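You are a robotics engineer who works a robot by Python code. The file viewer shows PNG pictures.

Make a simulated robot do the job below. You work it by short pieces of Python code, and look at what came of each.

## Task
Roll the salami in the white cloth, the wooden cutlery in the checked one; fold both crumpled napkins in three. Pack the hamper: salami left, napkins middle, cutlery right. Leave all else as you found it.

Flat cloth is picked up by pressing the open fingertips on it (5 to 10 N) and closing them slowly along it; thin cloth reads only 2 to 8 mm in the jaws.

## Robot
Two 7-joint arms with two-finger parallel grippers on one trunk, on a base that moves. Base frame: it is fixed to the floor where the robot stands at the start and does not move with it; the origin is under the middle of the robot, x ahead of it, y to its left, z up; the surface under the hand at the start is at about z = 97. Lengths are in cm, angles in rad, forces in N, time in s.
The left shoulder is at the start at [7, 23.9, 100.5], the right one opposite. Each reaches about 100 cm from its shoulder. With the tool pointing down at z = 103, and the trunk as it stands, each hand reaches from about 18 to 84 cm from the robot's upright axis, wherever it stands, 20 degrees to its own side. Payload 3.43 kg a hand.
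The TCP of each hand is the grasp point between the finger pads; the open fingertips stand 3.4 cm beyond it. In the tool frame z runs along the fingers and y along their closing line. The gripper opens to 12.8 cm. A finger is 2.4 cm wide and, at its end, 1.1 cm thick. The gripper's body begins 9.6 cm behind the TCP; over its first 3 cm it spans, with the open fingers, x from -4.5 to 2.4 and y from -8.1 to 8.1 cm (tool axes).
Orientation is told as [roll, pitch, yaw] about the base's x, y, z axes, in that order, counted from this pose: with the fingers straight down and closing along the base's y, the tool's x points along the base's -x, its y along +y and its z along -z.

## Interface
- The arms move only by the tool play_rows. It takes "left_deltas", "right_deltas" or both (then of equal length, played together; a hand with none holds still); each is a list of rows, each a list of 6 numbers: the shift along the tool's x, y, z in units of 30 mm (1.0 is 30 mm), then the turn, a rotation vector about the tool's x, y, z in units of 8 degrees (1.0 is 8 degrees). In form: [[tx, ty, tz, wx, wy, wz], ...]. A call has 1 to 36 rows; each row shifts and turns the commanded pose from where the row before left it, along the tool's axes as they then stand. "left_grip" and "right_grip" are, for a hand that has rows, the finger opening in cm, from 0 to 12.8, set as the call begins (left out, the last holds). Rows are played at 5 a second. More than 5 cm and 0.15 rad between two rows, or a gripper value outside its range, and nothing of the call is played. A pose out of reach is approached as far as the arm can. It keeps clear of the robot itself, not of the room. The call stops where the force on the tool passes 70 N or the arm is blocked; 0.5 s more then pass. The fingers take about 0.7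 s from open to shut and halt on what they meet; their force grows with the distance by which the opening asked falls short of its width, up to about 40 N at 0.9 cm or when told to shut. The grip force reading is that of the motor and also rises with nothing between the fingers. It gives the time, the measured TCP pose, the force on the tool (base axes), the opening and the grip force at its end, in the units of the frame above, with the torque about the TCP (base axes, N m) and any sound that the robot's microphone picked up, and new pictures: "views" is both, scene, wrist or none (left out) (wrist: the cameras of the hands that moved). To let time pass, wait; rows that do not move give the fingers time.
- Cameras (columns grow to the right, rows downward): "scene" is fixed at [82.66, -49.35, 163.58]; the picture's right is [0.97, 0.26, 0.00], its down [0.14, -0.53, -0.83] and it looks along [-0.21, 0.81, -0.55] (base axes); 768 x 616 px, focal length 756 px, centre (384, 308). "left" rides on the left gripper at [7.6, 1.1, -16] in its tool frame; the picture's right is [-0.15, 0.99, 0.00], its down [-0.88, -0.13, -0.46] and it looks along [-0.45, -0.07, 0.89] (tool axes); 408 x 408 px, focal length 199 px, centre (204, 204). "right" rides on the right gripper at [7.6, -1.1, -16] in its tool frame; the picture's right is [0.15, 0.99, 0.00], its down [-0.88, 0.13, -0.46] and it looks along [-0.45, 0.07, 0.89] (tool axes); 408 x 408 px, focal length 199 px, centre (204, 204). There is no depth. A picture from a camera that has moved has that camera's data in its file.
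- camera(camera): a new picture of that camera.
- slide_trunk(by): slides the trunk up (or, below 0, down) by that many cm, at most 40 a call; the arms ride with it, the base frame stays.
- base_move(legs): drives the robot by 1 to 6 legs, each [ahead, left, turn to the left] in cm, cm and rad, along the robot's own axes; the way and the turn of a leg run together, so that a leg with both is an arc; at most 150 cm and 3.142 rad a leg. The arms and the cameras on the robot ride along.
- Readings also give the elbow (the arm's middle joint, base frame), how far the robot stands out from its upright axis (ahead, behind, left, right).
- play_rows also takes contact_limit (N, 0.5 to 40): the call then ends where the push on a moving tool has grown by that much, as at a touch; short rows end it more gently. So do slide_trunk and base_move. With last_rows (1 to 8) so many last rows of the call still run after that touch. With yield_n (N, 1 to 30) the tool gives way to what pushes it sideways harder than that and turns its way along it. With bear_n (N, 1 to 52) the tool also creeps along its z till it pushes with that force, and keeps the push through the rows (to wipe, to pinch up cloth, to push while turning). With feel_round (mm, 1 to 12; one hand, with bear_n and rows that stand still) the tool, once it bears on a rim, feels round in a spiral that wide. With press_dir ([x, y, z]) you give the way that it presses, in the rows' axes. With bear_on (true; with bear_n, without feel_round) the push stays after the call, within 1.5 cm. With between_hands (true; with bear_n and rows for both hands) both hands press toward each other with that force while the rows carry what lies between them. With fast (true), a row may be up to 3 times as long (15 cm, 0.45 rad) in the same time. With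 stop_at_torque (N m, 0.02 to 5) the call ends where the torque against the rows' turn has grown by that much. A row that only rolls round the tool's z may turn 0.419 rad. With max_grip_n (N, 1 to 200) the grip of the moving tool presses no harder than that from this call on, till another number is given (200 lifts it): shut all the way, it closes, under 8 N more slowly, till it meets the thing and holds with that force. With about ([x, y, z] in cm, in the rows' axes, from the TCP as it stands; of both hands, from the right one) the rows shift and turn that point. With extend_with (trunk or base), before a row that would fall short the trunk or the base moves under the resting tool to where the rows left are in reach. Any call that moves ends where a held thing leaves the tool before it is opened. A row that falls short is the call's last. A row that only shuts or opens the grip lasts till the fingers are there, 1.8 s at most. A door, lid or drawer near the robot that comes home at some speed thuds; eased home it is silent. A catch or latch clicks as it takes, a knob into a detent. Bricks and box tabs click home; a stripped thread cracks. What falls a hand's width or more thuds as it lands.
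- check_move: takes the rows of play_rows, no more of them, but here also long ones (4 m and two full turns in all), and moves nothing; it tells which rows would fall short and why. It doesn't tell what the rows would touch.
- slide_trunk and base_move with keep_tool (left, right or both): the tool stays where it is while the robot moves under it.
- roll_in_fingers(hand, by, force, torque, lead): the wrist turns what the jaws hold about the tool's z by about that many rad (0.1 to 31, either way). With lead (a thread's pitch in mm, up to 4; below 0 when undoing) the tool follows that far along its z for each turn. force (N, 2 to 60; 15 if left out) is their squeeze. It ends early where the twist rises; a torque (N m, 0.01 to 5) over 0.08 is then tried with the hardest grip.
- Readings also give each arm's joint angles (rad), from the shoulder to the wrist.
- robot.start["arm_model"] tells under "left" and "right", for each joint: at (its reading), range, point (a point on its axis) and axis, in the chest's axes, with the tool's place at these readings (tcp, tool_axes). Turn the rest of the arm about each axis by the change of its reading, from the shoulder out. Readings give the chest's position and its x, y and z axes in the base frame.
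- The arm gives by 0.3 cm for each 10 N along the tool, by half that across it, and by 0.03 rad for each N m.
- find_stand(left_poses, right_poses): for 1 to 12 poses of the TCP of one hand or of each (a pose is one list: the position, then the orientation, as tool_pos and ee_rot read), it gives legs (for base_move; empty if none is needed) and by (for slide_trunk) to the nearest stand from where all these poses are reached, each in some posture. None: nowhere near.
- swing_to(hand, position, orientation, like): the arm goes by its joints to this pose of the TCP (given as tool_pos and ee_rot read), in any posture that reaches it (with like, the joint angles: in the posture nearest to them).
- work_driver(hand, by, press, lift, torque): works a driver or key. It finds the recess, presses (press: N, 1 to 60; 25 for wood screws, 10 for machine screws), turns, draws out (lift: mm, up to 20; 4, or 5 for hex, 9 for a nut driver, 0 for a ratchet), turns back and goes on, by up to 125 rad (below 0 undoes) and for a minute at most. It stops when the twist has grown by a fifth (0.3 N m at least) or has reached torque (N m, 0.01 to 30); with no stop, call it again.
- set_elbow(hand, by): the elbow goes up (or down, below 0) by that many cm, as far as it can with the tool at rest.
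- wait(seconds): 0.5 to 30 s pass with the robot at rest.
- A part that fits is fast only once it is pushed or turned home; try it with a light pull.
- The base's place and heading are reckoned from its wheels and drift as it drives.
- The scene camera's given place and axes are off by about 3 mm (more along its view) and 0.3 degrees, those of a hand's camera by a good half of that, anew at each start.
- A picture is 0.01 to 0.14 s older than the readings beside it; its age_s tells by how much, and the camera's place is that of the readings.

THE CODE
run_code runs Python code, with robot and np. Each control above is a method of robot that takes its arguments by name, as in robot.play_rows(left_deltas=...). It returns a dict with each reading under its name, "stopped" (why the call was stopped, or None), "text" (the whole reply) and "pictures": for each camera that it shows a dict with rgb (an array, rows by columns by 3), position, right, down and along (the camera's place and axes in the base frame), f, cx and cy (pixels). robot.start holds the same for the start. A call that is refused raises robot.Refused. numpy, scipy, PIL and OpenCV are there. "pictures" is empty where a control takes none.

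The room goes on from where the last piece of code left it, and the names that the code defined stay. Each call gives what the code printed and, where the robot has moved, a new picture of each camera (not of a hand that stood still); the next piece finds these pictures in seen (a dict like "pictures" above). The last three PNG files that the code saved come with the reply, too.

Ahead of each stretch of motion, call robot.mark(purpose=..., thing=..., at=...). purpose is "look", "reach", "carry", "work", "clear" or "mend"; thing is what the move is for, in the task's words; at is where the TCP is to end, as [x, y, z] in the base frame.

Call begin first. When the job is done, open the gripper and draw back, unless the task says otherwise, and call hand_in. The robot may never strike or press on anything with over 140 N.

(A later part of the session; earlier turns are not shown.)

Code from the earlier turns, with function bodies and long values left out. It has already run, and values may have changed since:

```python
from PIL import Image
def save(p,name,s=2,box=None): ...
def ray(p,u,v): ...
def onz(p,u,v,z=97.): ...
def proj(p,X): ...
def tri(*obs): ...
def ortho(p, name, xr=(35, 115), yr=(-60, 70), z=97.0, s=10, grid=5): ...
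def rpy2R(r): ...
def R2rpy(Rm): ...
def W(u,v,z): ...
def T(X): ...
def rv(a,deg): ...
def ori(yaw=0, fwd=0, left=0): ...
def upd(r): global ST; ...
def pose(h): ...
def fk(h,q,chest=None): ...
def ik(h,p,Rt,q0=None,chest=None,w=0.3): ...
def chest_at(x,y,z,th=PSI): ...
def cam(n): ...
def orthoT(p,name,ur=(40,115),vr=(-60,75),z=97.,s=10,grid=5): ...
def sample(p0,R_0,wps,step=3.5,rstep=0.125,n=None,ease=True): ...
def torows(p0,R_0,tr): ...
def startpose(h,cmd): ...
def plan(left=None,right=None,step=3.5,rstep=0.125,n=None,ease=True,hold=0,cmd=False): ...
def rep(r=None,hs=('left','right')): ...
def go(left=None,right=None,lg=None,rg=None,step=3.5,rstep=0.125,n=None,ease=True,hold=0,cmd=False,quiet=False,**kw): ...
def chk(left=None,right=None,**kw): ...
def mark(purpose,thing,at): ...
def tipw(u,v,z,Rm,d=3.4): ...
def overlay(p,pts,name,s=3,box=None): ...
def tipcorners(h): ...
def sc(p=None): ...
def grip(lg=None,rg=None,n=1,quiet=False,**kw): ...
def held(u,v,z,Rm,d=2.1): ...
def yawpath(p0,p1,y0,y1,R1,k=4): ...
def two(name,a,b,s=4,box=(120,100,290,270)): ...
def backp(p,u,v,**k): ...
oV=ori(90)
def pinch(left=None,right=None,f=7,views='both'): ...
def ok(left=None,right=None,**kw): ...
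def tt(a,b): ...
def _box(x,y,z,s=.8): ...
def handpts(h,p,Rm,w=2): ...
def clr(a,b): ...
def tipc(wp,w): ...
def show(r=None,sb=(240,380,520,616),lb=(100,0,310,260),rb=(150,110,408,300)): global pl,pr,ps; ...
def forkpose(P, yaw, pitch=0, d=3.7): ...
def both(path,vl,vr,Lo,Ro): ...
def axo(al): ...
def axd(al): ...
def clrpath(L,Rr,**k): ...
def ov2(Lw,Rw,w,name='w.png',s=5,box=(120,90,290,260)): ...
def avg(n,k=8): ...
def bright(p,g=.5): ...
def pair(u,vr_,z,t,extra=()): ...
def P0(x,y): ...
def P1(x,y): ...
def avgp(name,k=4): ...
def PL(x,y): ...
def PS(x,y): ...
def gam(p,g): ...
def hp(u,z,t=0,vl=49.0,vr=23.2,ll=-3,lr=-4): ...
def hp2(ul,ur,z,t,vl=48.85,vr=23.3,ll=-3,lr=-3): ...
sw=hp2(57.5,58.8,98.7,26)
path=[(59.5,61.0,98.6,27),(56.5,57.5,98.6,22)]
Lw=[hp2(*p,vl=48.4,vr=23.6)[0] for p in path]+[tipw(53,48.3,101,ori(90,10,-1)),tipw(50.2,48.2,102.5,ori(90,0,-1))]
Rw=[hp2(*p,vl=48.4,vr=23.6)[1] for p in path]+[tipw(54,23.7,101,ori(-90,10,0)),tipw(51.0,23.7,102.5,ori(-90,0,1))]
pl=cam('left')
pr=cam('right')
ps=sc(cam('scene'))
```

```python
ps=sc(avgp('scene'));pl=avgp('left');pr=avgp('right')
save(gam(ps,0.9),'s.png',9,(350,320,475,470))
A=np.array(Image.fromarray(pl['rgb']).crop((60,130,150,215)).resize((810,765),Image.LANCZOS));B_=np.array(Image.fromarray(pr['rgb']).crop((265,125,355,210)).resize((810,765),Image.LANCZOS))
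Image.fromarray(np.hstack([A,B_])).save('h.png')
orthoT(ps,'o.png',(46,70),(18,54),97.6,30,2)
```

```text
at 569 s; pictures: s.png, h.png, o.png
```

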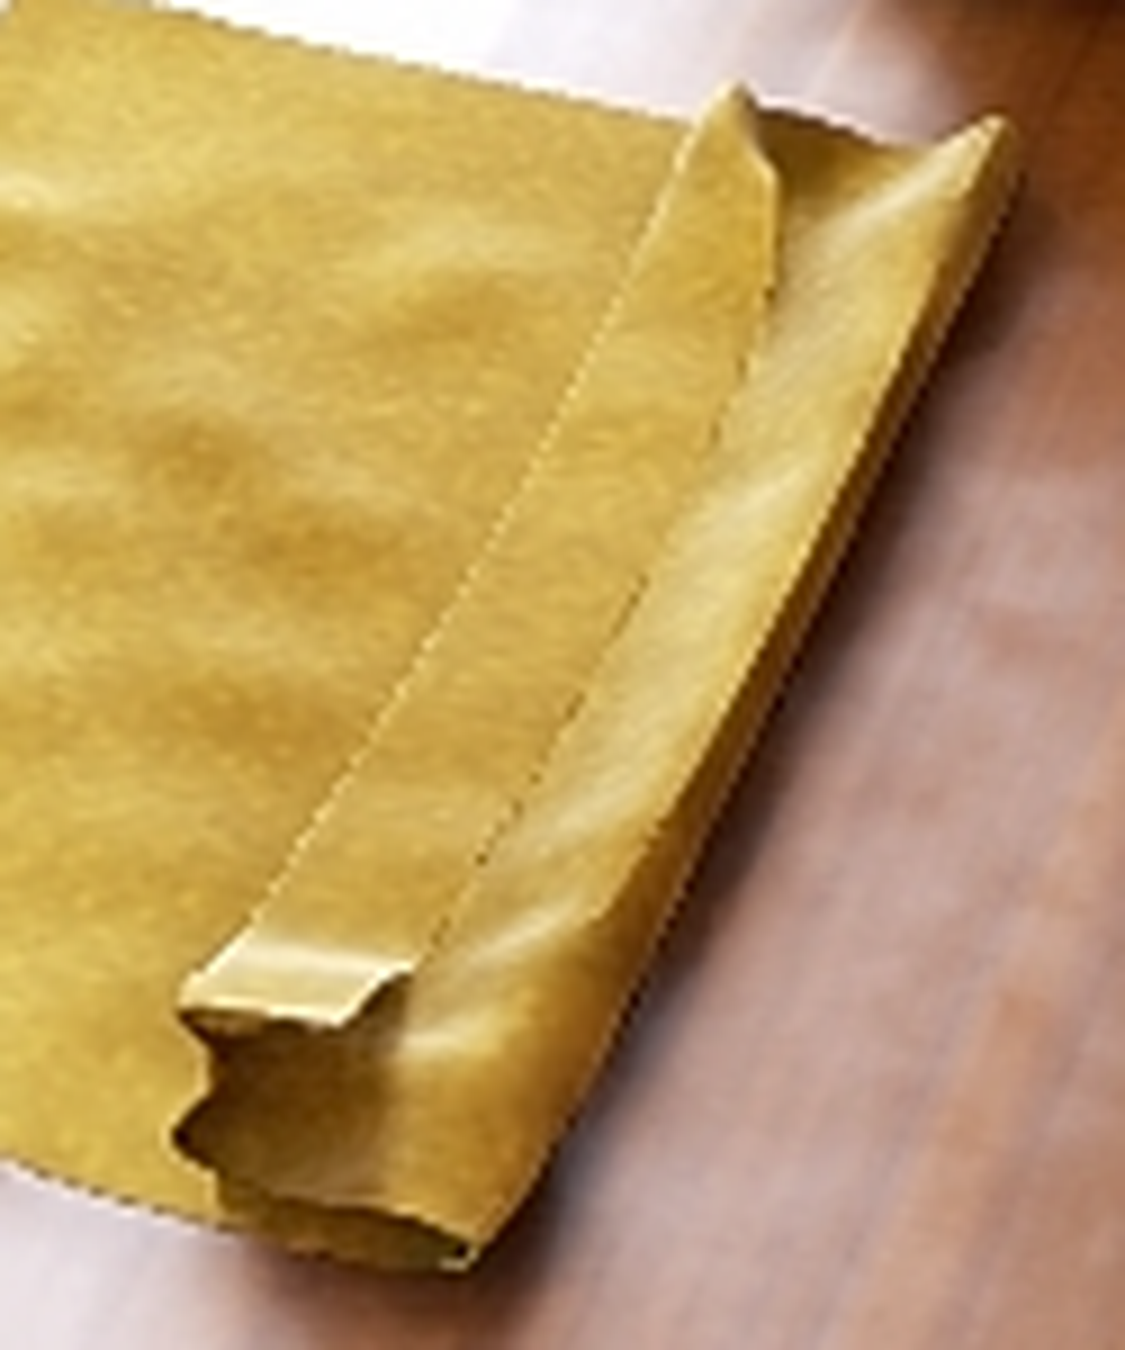

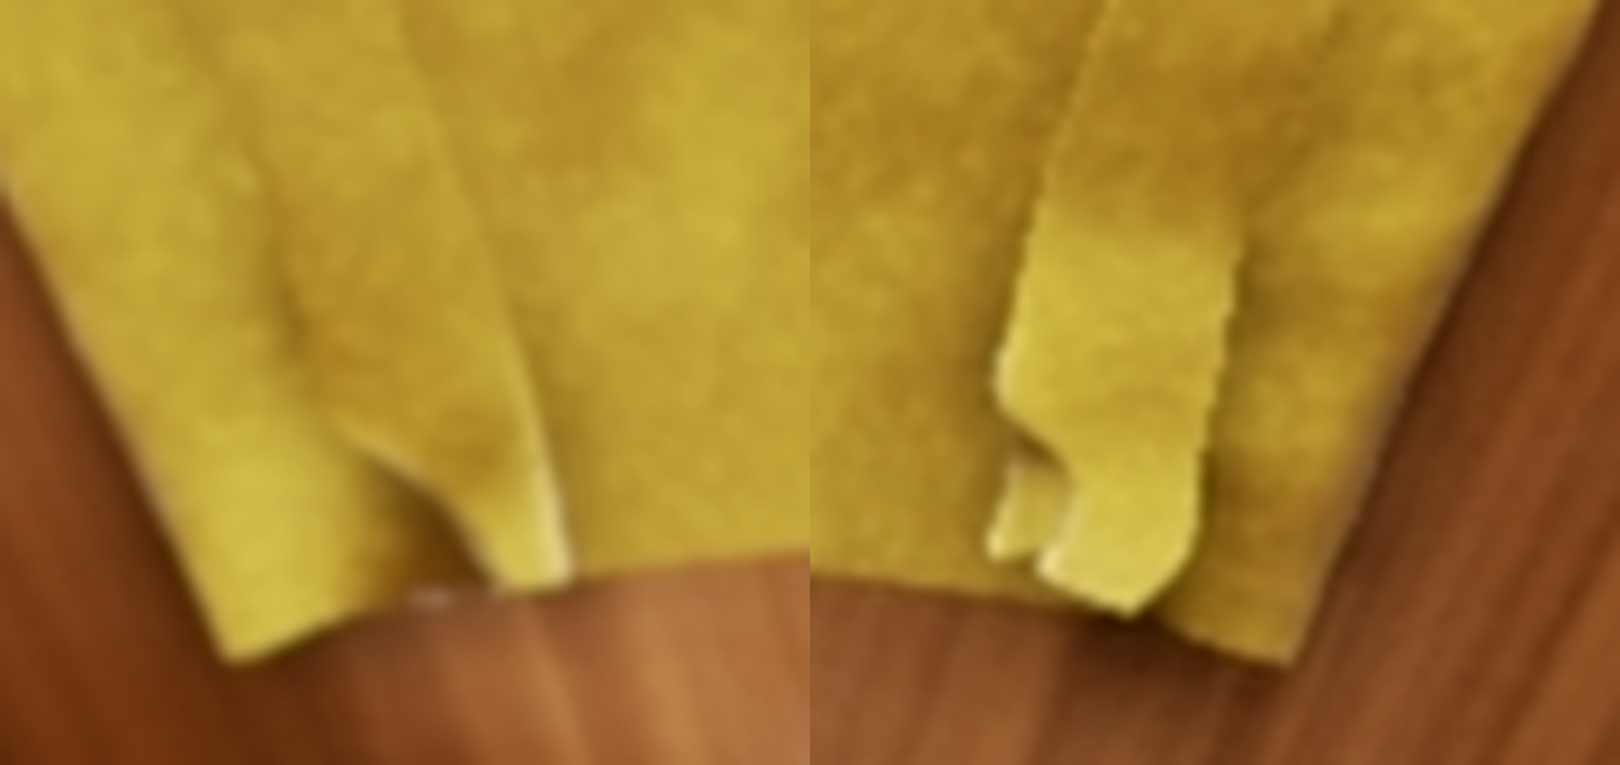

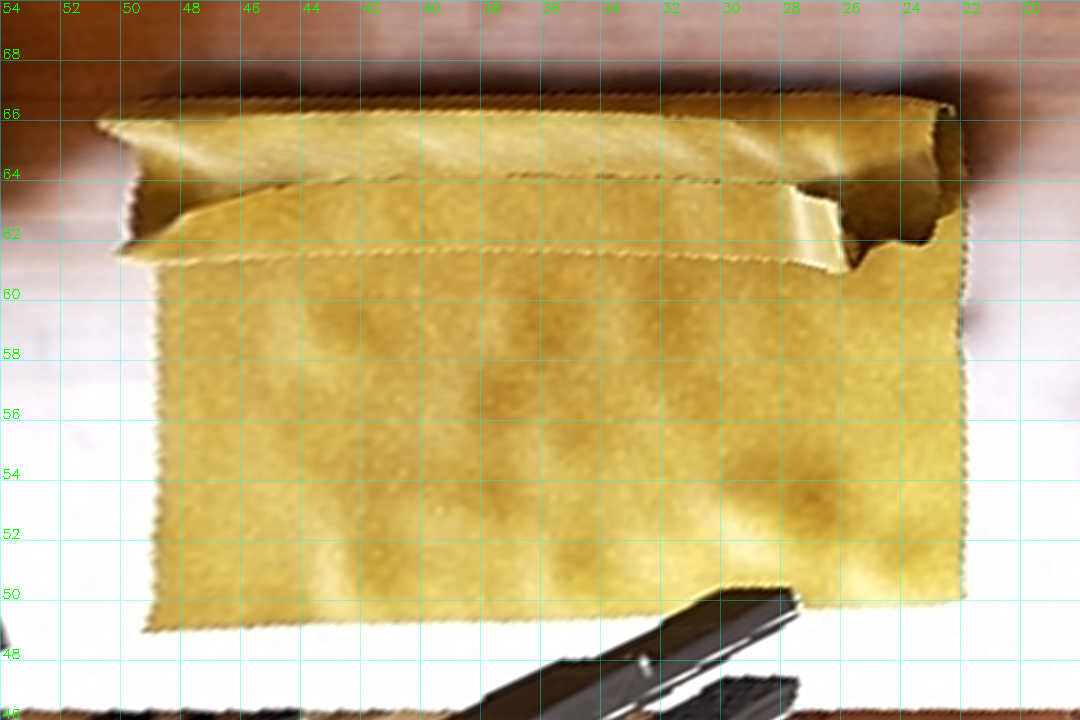

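```python
def PS(x,y): return (ps,350+x/9,320+y/9)
def PR(x,y): return (pr,265+(x-810)/9,125+y/9)
def PL(x,y): return (pl,60+x/9,130+y/9)
print('corner A',tt(PS(340,1022),PR(1130,615)))
print('shelf near',tt(PS(180,1008),PR(1040,572)))
print('low kink',tt(PS(172,1135),PR(990,550)))
print('main fold R',tt(PS(478,1250),PR(1295,660)))
print('left corner',tt(PS(745,90),PL(500,592)),tt(PS(725,88),PL(570,578)))
print('main fold L',tt(PS(1000,118),PL(232,660)))
for v in (30,33,35,37):
    print(v,[round(clr(pose('left'),tipw(61.6,v,97.9,ori(-120,0,l))),1) for l in (0,6,12)])
```

```text
corner A (array([63.57, 23.47, 99.74]), 0.65)
shelf near (array([61.72, 23.59, 99.56]), 0.11)
low kink (array([61.83, 23.16, 97.65]), 0.04)
main fold R (array([66.66, 22.23, 98.02]), 0.0)
left corner (array([61.93, 49.6 , 98.07]), 0.2) (array([61.31, 49.89, 97.59]), 0.04)
main fold L (array([66.17, 50.07, 98.22]), 0.15)
30 [np.float64(6.0), np.float64(6.6), np.float64(7.8)]
33 [np.float64(4.9), np.float64(5.3), np.float64(5.8)]
35 [np.float64(4.4), np.float64(4.7), np.float64(5.1)]
37 [np.float64(3.0), np.float64(4.2), np.float64(4.6)]
at 569 s; pictures: none, as the robot has not moved
```

```python
oP=ori(-120,0,3)
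Rw=[tipw(58,22.5,103,ori(-100,0,1))+(3,),tipw(65.0,23.6,102,ori(-108,0,0))+(2.5,),tipw(65.4,23.8,98.9,ori(-108,0,0))+(1.5,),tipw(62.2,24.2,98.2,ori(-116,0,1))+(1.2,),tipw(61.5,26,97.9,oP)+(1.2,),tipw(61.7,36.5,97.85,oP)+(1.3,)]
mark('mend','yellow napkin hem',Rw[-1][0])
if ok(None,Rw):
    r=go(right=Rw,rg=0,step=1.5)
pl=cam('left');pr=cam('right');ps=sc(cam('scene'))
two('h.png',pl,pr,2,(0,0,408,300));save(gam(ps,0.9),'s.png',5,(270,290,490,480))
```

```text
rows 22 t 574.3
right tcp [ 61.7   36.34 101.26] tip [61.69 36.52 97.86] z [-0.    0.05 -1.  ] F [-0.48 -0.25  0.2 ] w 0.0 gf 16.1 q [ 2.01 -0.36 -1.95  1.14 -0.94  1.25  0.28] elb [51.1, -1.8, 132.2]
  > right joints allow a turn about the tool's z of: [0.349, -3.316]
at 574 s; pictures: scene, right, h.png, s.png
```

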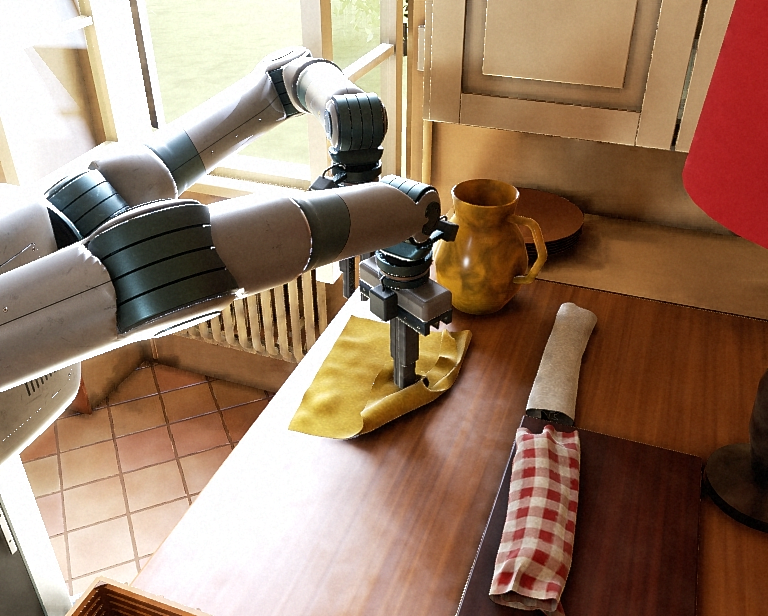

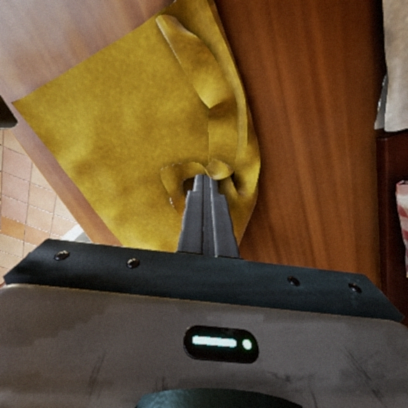

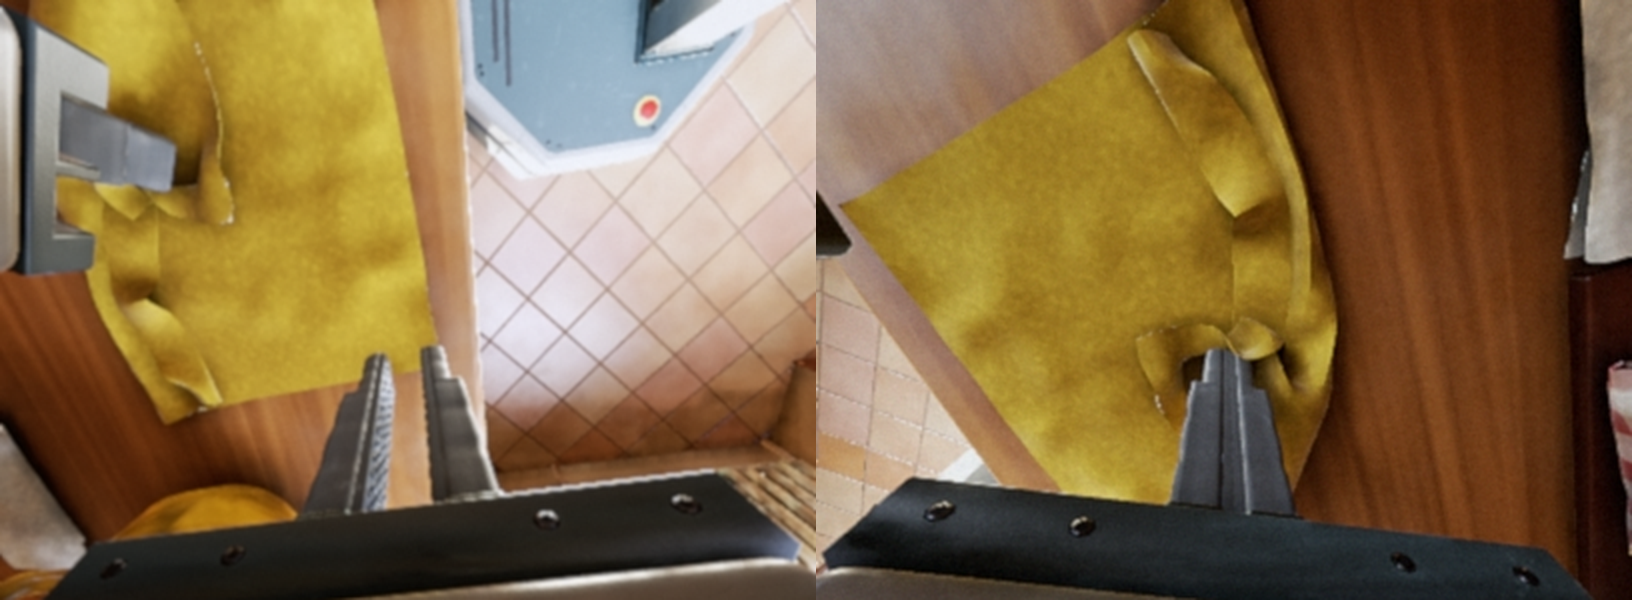

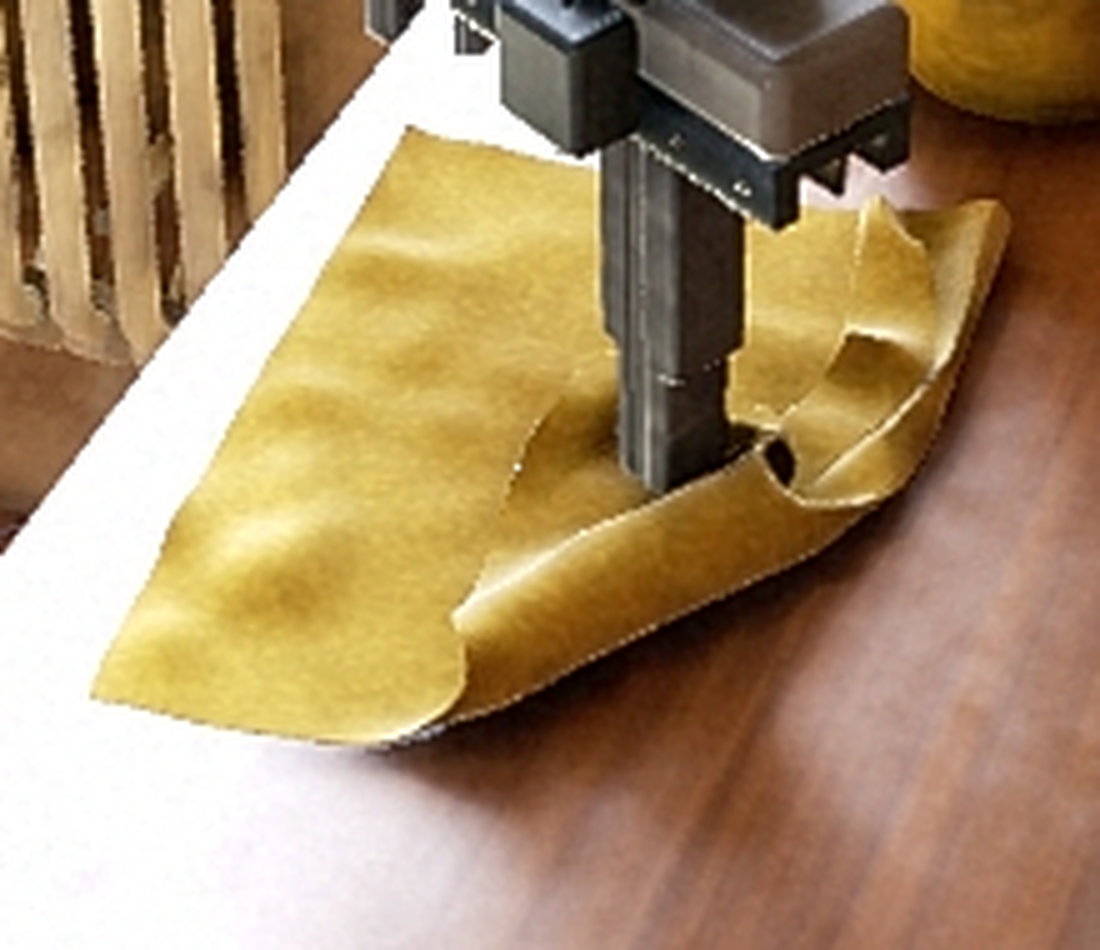

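```python
ps=sc(avgp('scene'))
NR=backp(ps,270+90/5,290+695/5,z_=97.2);NL=backp(ps,270+408/5,290+126/5,z_=97.2);print(NR,NL)
oDR=ori(-45,0,0);oDL=ori(45,0,0)
Rw=[tipw(61.5,35.5,103,oP),tipw(54,26,103.5,ori(-70,0,0)),tipw(NR[0]+0.85,NR[1]+0.85,100.8,oDR)]
Lw=[tipw(50.2,48.4,102.5,ori(88,0,-1)),tipw(50,48.6,102.3,ori(65,0,0)),tipw(NL[0]+0.85,NL[1]-0.85,100.8,oDL)]
print([round(clr(a,b),1) for a,b in zip(Lw,Rw)])
mark('mend','yellow napkin near corners',Rw[-1][0])
if ok(Lw,Rw):
    go(right=Rw[:1],step=2.5,quiet=True)
    r=go(left=Lw[1:],right=Rw[1:],lg=2.2,rg=2.2,step=2.5)
pl=avgp('left');pr=avgp('right');ps=sc(cam('scene'))
two('h.png',pl,pr,6,(135,110,275,230));save(gam(ps,0.9),'s.png',4,(240,260,500,480))
```

```text
[50.78 22.86 97.2 ] [48.33 49.91 97.2 ]
[np.float64(2.6), np.float64(3.7), np.float64(8.9)]
rows 12 t 578.7
left tcp [ 49.21  49.06 104.19] tip [ 49.2   49.07 100.79] z [-0.  0. -1.] F [ 0.17 -0.69  0.7 ] w 2.2 gf 0.1 q [ 2.23  1.32 -1.96  2.28 -1.29  1.67 -1.41] elb [34.0, 71.0, 124.1]
right tcp [ 51.58  23.75 104.11] tip [ 51.59  23.76 100.71] z [ 0.  0. -1.] F [-0.21  1.08  0.7 ] w 2.2 gf 0.1 q [ 2.05 -0.04 -1.75  1.79 -1.14  1.29 -0.62] elb [52.2, -14.8, 135.7]
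  > left joints allow a turn about the tool's z of: [1.571, -4.363]
  > right joints allow a turn about the tool's z of: [2.967, -2.443]
at 579 s; pictures: scene, right, left, h.png, s.png
```

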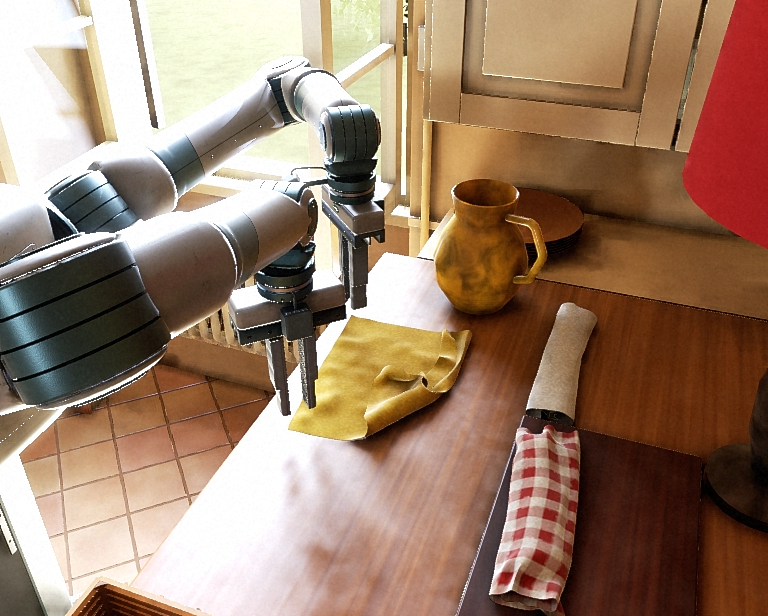

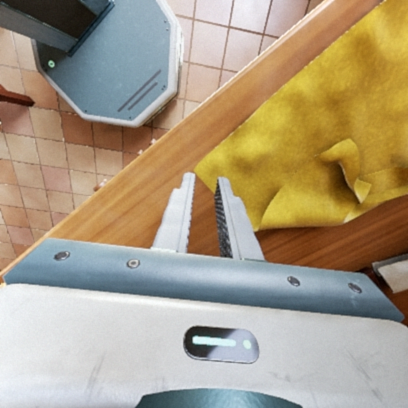

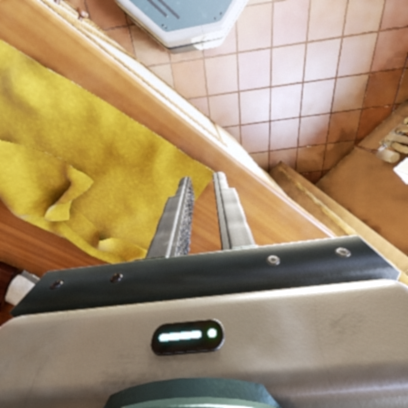

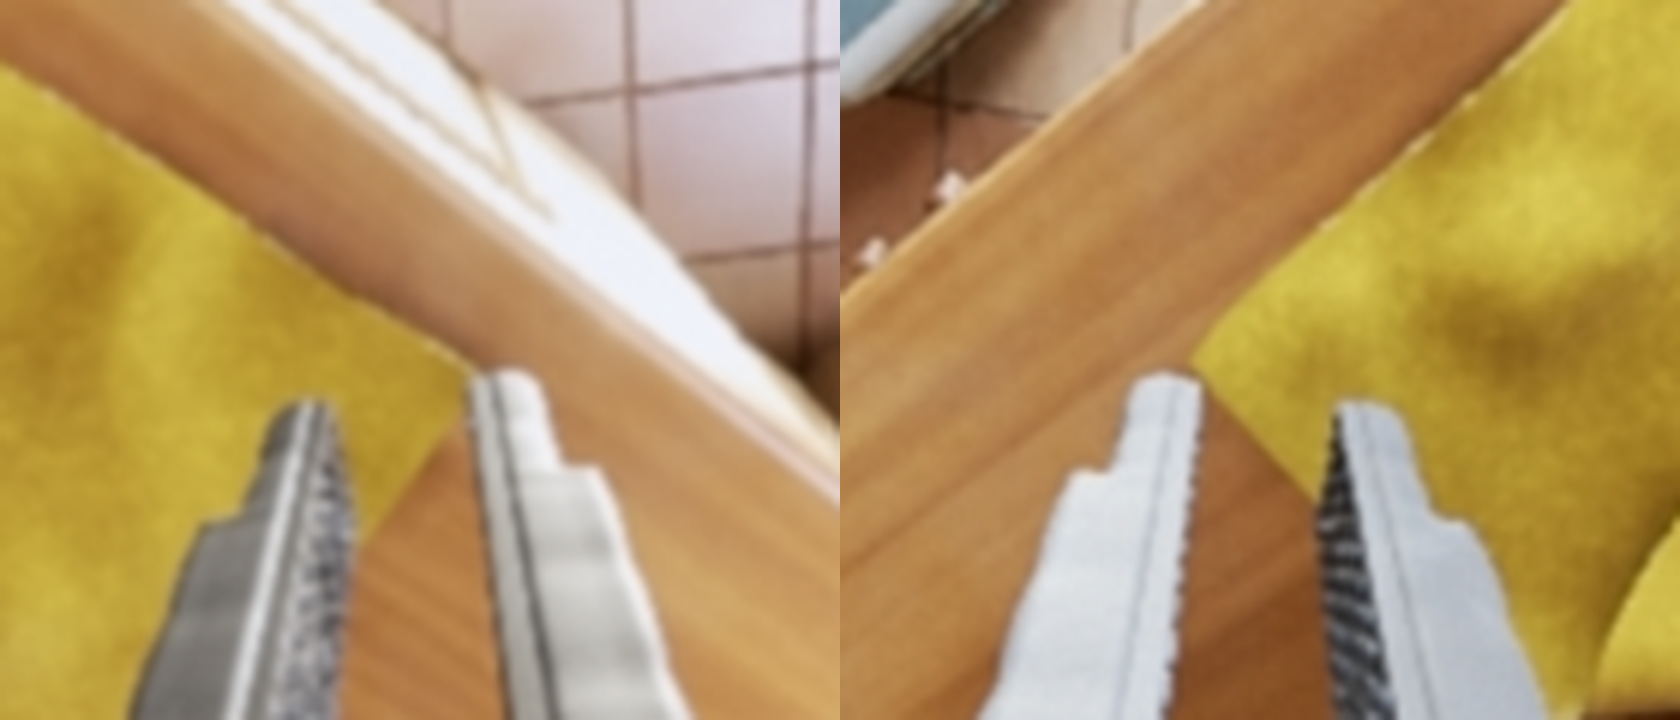

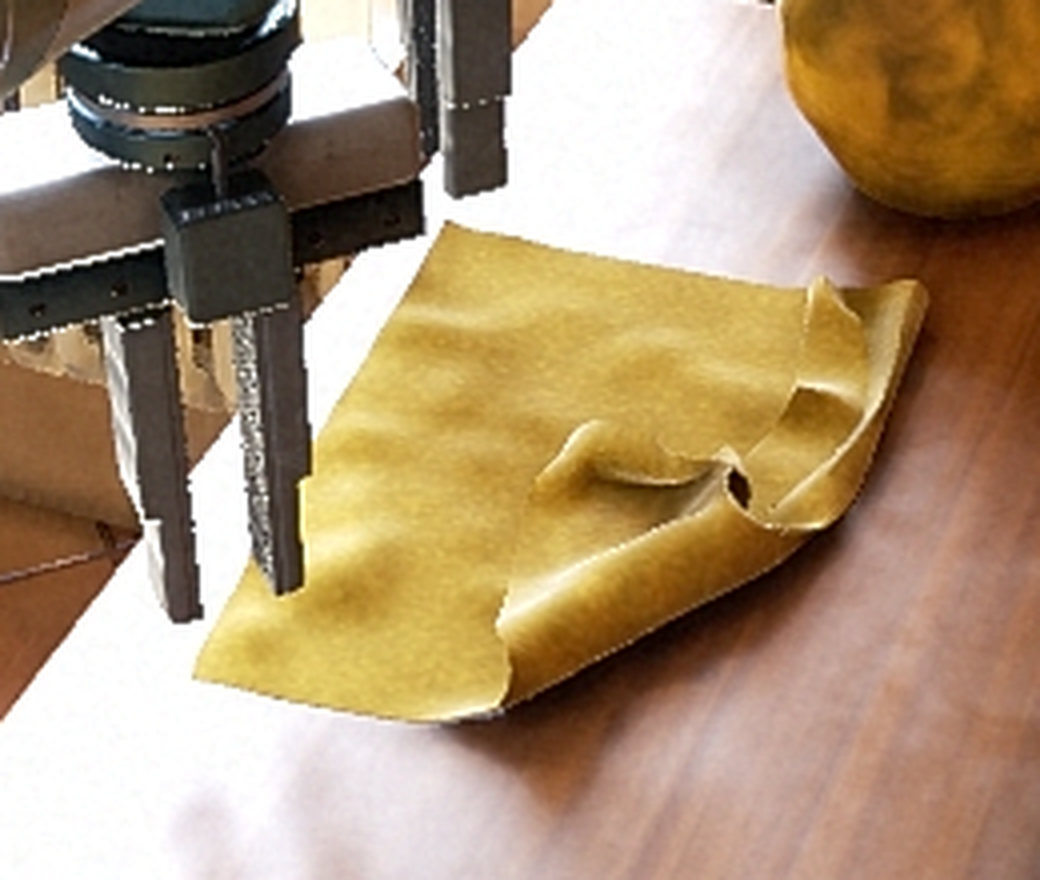

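```python
cR=backp(pr,135+(1188-840)/6,110+362/6,z_=97.2);cL=backp(pl,135+492/6,110+383/6,z_=97.2);print(cR,cL)
k=1.15/np.sqrt(2)
Lw=[tipw(cL[0]+k,cL[1]-k,97.2,oDL)];Rw=[tipw(cR[0]+k,cR[1]+k,97.2,oDR)]
r=go(left=Lw,right=Rw,step=1.0,contact_limit=6)
pl=cam('left');pr=cam('right');two('h0.png',pl,pr,6,(135,130,275,230))
```

```text
[50.43 22.98 97.2 ] [48.23 50.35 97.2 ]
rows 6 t 580.7
left tcp [ 49.09  49.56 100.61] tip [49.08 49.57 97.21] z [-0.  0. -1.] F [ 0.48 -0.76  0.1 ] w 2.2 gf 0.0 q [ 2.19  1.34 -2.02  2.31 -1.37  1.6  -1.42] elb [33.5, 71.4, 122.8]
right tcp [ 51.27  23.75 100.64] tip [51.25 23.75 97.24] z [-0. -0. -1.] F [-0.4  -0.04  1.  ] w 2.2 gf 0.0 q [ 2.   -0.06 -1.78  1.81 -1.19  1.25 -0.59] elb [53.1, -14.3, 133.7]
  > left joints allow a turn about the tool's z of: [1.571, -4.363]
  > right joints allow a turn about the tool's z of: [2.967, -2.443]
at 581 s; pictures: scene, right, left, h0.png
```

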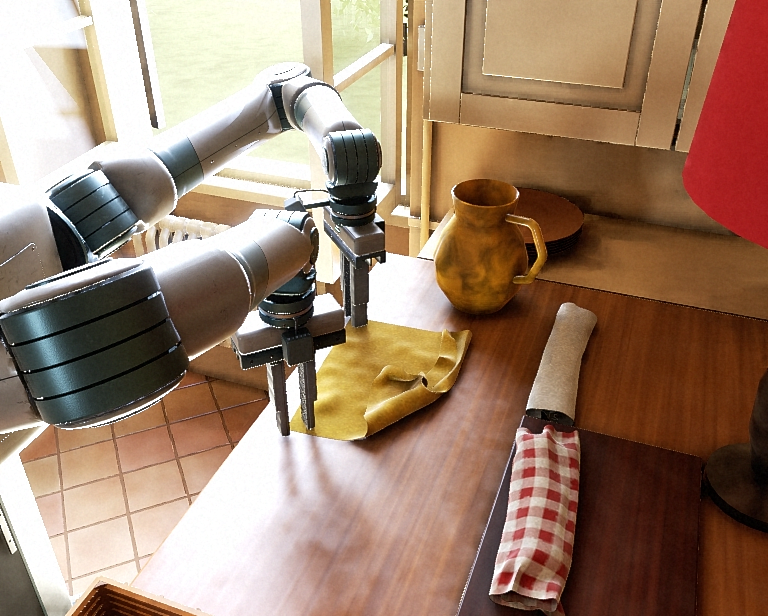

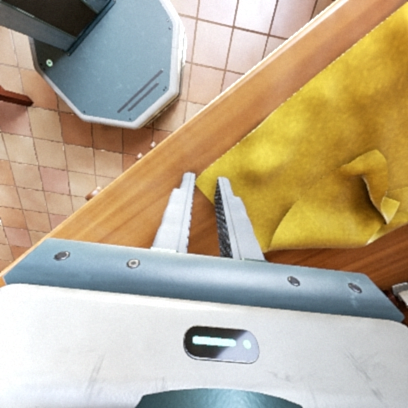

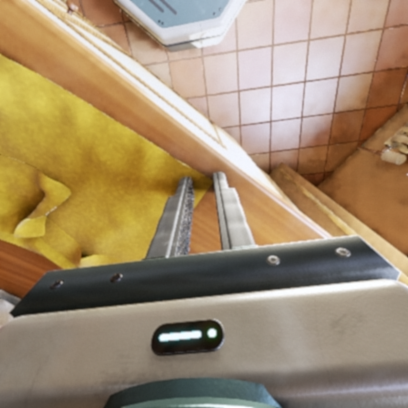

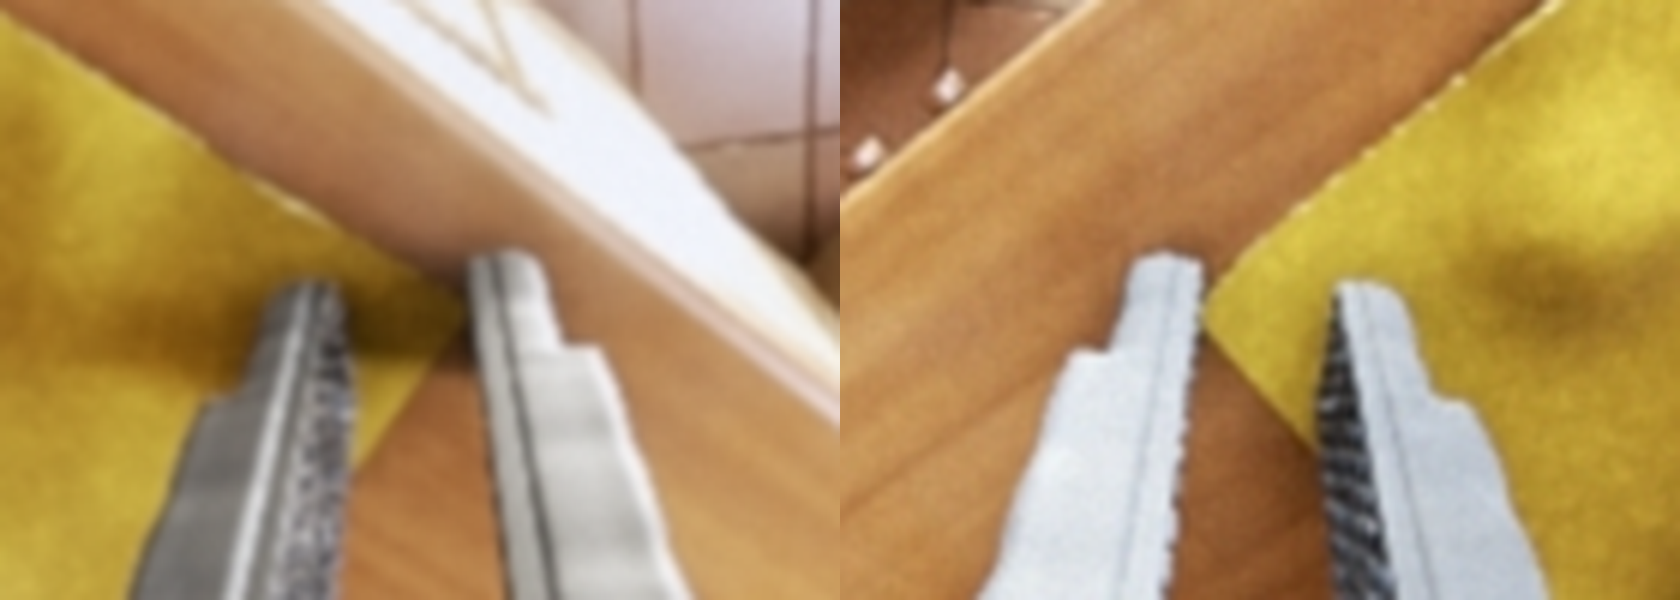

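```python
def shiftrow(h,d):
    Rm=pose(h)[1];return list(Rm.T@(W(*d)-W(0,0,0))/3.)+[0,0,0]
z6=[0.]*6
r=upd(robot.play_rows(left_deltas=[z6]*3,right_deltas=[z6]*3,bear_n=7));rep(None,['left','right'])
r=upd(robot.play_rows(left_deltas=[shiftrow('left',(0,-0.4,0))]*2,right_deltas=[shiftrow('right',(0,0.4,0))]*2,bear_n=7))
r=grip(lg=0,rg=0,n=6,max_grip_n=20,bear_n=7)
pl=cam('left');pr=cam('right');two('h0.png',pl,pr,6,(135,130,275,230))
```

```text
left tcp [ 49.08  49.54 100.53] tip [49.1  49.54 97.13] z [ 0.  0. -1.] F [0.04 1.61 8.1 ] w 2.18 gf 0.2 q [ 2.19  1.35 -2.02  2.31 -1.38  1.6  -1.43] elb [33.4, 71.5, 122.7]
right tcp [ 51.25  23.73 100.55] tip [51.24 23.74 97.15] z [-0.  0. -1.] F [-1.32  0.17  8.3 ] w 2.18 gf 0.0 q [ 2.   -0.06 -1.79  1.81 -1.2   1.25 -0.59] elb [53.1, -14.3, 133.6]
left tcp [ 49.08  48.73 100.53] tip [49.1  48.72 97.13] z [ 0.01 -0.   -1.  ] F [-0.35 -1.54  7.1 ] w 0.0 gf 30.5 q [ 2.18  1.33 -2.01  2.32 -1.37  1.58 -1.4 ] elb [33.9, 71.2, 123.0]
right tcp [ 51.26  24.54 100.56] tip [51.24 24.54 97.16] z [-0.  0. -1.] F [0.66 1.47 7.  ] w 0.07 gf 1.8 q [ 1.99 -0.08 -1.78  1.79 -1.2   1.26 -0.59] elb [53.2, -13.5, 133.5]
  > left_mean force: [-0.57, -1.42, 6.89]
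  > right_mean force: [0.26, 1.27, 7.05]
  > left joints allow a turn about the tool's z of: [1.571, -4.363]
  > right joints allow a turn about the tool's z of: [2.967, -2.443]
at 589 s; pictures: scene, right, left, h0.png
```

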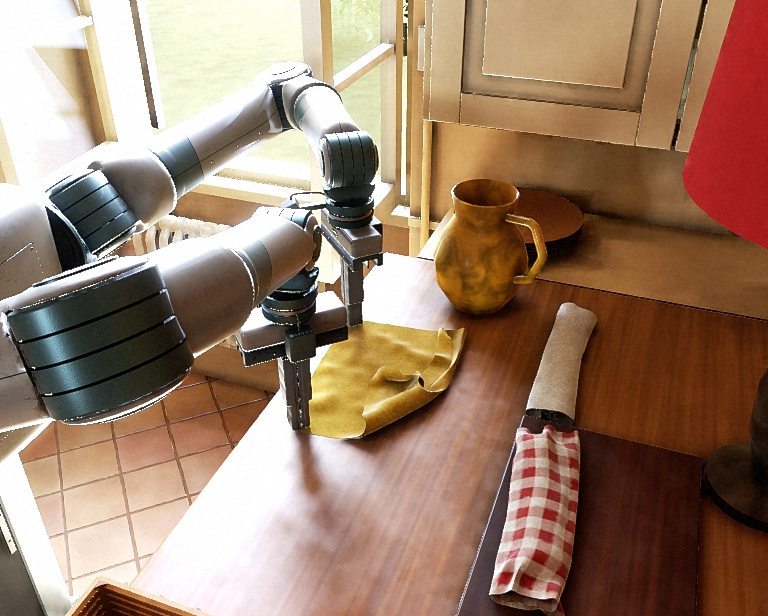

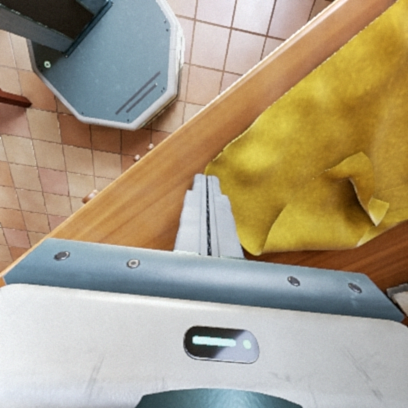

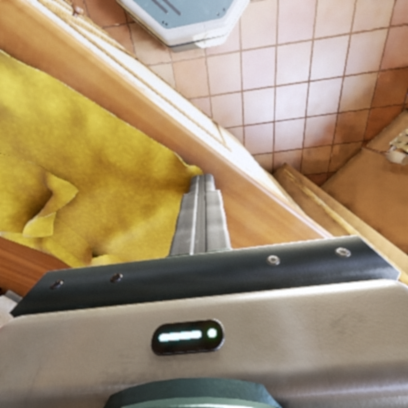

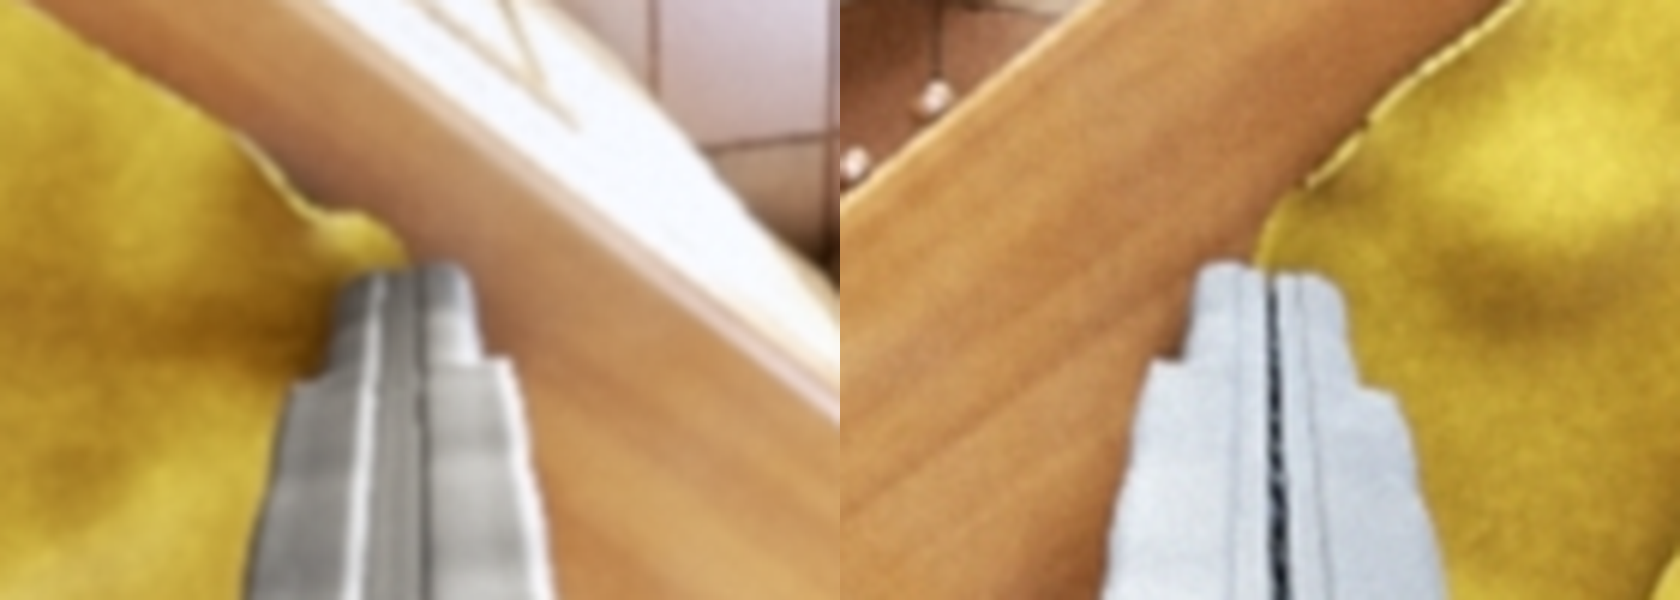

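```python
r=go(left=[tipw(49.3,48.7,100.3,oDL)],right=[tipw(51.3,24.5,100.3,oDR)],step=1.5)
pl=avgp('left');pr=avgp('right');two('h0.png',pl,pr,6,(135,110,275,230))
ps=sc(cam('scene'));save(gam(ps,0.9),'s.png',4,(240,260,500,480))
```

```text
rows 4 t 590.6
left tcp [ 49.32  48.69 103.34] tip [49.32 48.7  99.94] z [ 0.  0. -1.] F [ 0.09  0.11 -0.1 ] w 0.0 gf 30.9 q [ 2.21  1.31 -1.96  2.29 -1.31  1.64 -1.4 ] elb [34.3, 70.9, 124.0]
right tcp [ 51.27  24.49 103.5 ] tip [ 51.27  24.49 100.1 ] z [ 0.  0. -1.] F [-0.46  0.56  0.  ] w 0.02 gf 0.1 q [ 2.03 -0.07 -1.74  1.78 -1.16  1.3  -0.61] elb [52.5, -13.9, 135.0]
  > left joints allow a turn about the tool's z of: [1.571, -4.363]
  > right joints allow a turn about the tool's z of: [2.967, -2.443]
at 591 s; pictures: scene, right, left, h0.png, s.png
```

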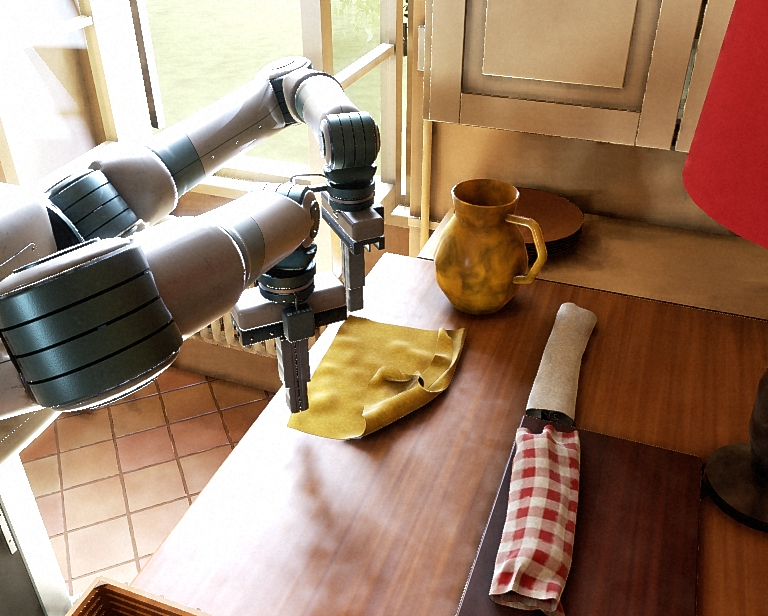

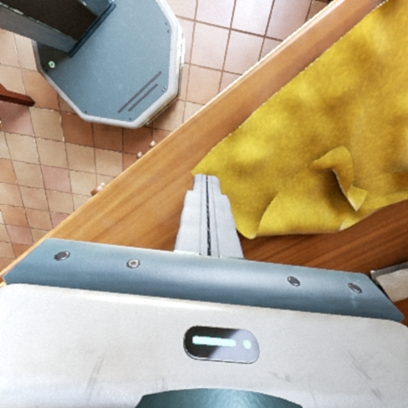

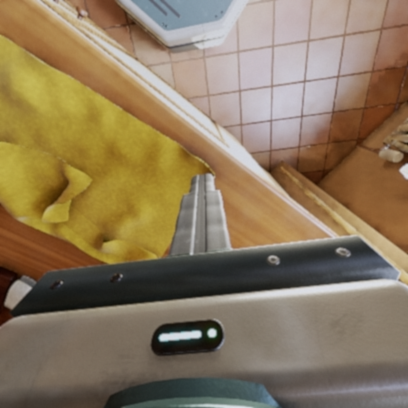

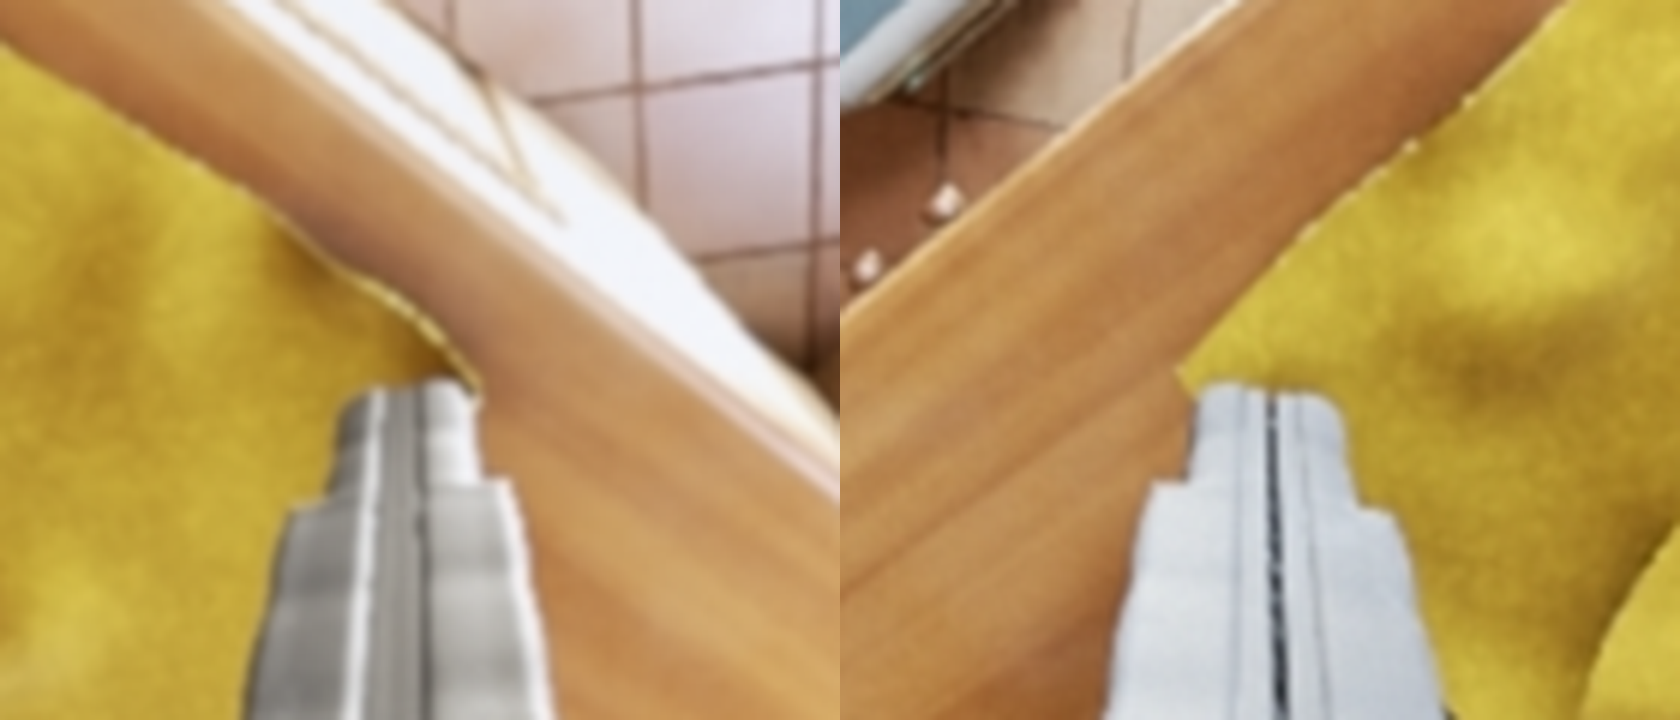

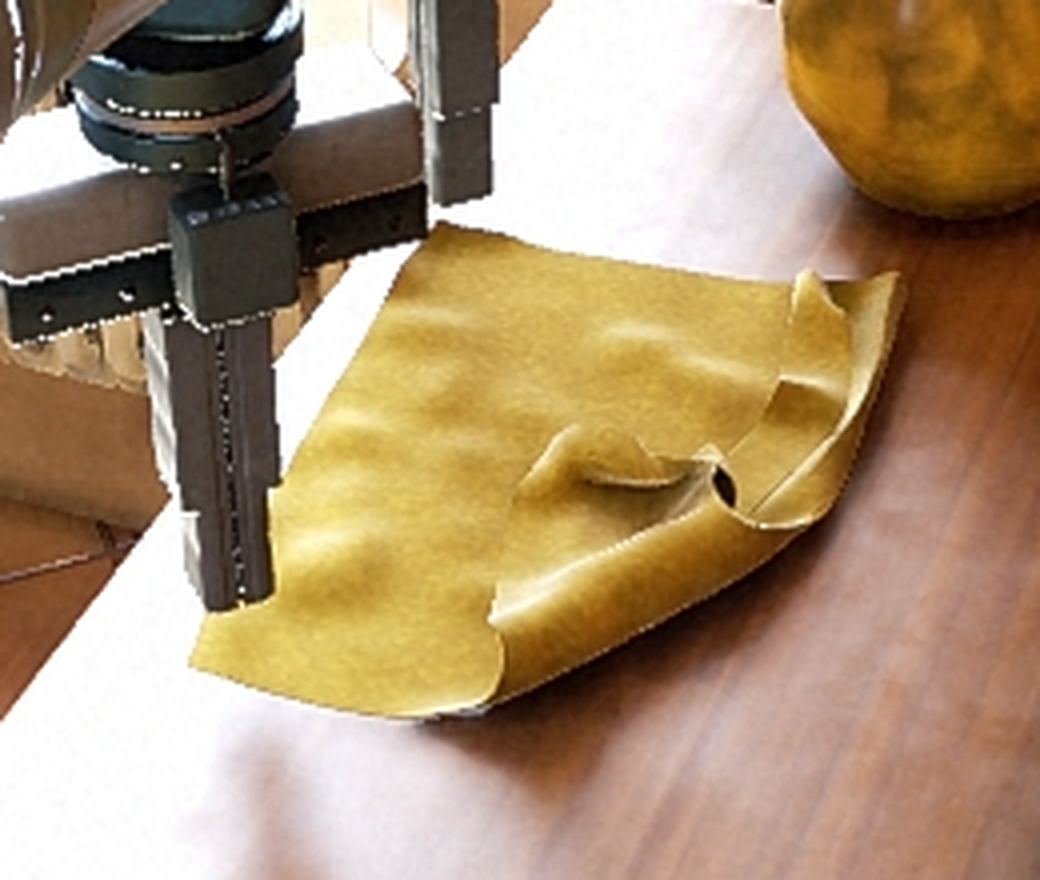

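```python
cR=backp(pr,135+(1177-840)/6,110+368/6,z_=97.25);cL=backp(pl,135+482/6,110+402/6,z_=97.5);print(cR,cL)
eR=backp(pr,135+(1400-840)/6,110+150/6,z_=97.25);eL=backp(pl,135+240/6,110+187/6,z_=97.3);print(eR,eL)
oR1=ori(-86,0,0);oL1=ori(94,0,0)
Lw=[tipw(cL[0]+1.5,cL[1]-1.2,99.6,oL1)];Rw=[tipw(cR[0]+1.4,cR[1]+1.4,99.6,oR1)]
print(clr(Lw[0],Rw[0]))
mark('mend','yellow napkin near corners',Rw[-1][0])
if ok(Lw,Rw):
    r=go(left=Lw,right=Rw,lg=2.2,rg=2.2)
pl=avgp('left');pr=avgp('right');two('h0.png',pl,pr,6,(135,110,275,230))
```

```text
[49.9  23.59 97.25] [48.5  49.79 97.5 ]
[49.09 29.28 97.25] [47.92 43.9  97.3 ]
2.65018223370687
rows 9 t 593.1
left tcp [ 49.95  48.57 103.01] tip [49.95 48.57 99.61] z [ 0.  0. -1.] F [0.  0.  0.1] w 2.2 gf 0.1 q [ 2.21  1.3  -1.98  2.28 -1.32  1.62 -0.55] elb [34.7, 70.7, 124.3]
right tcp [ 51.37  24.98 102.99] tip [51.37 24.97 99.59] z [-0.   -0.01 -1.  ] F [-0.63  0.24  1.  ] w 2.23 gf 0.0 q [ 2.11 -0.1  -1.84  1.76 -1.07  1.2   0.05] elb [51.0, -12.3, 137.7]
  > left joints allow a turn about the tool's z of: [2.443, -3.491]
  > right joints allow a turn about the tool's z of: [2.094, -3.142]
at 593 s; pictures: scene, right, left, h0.png
```

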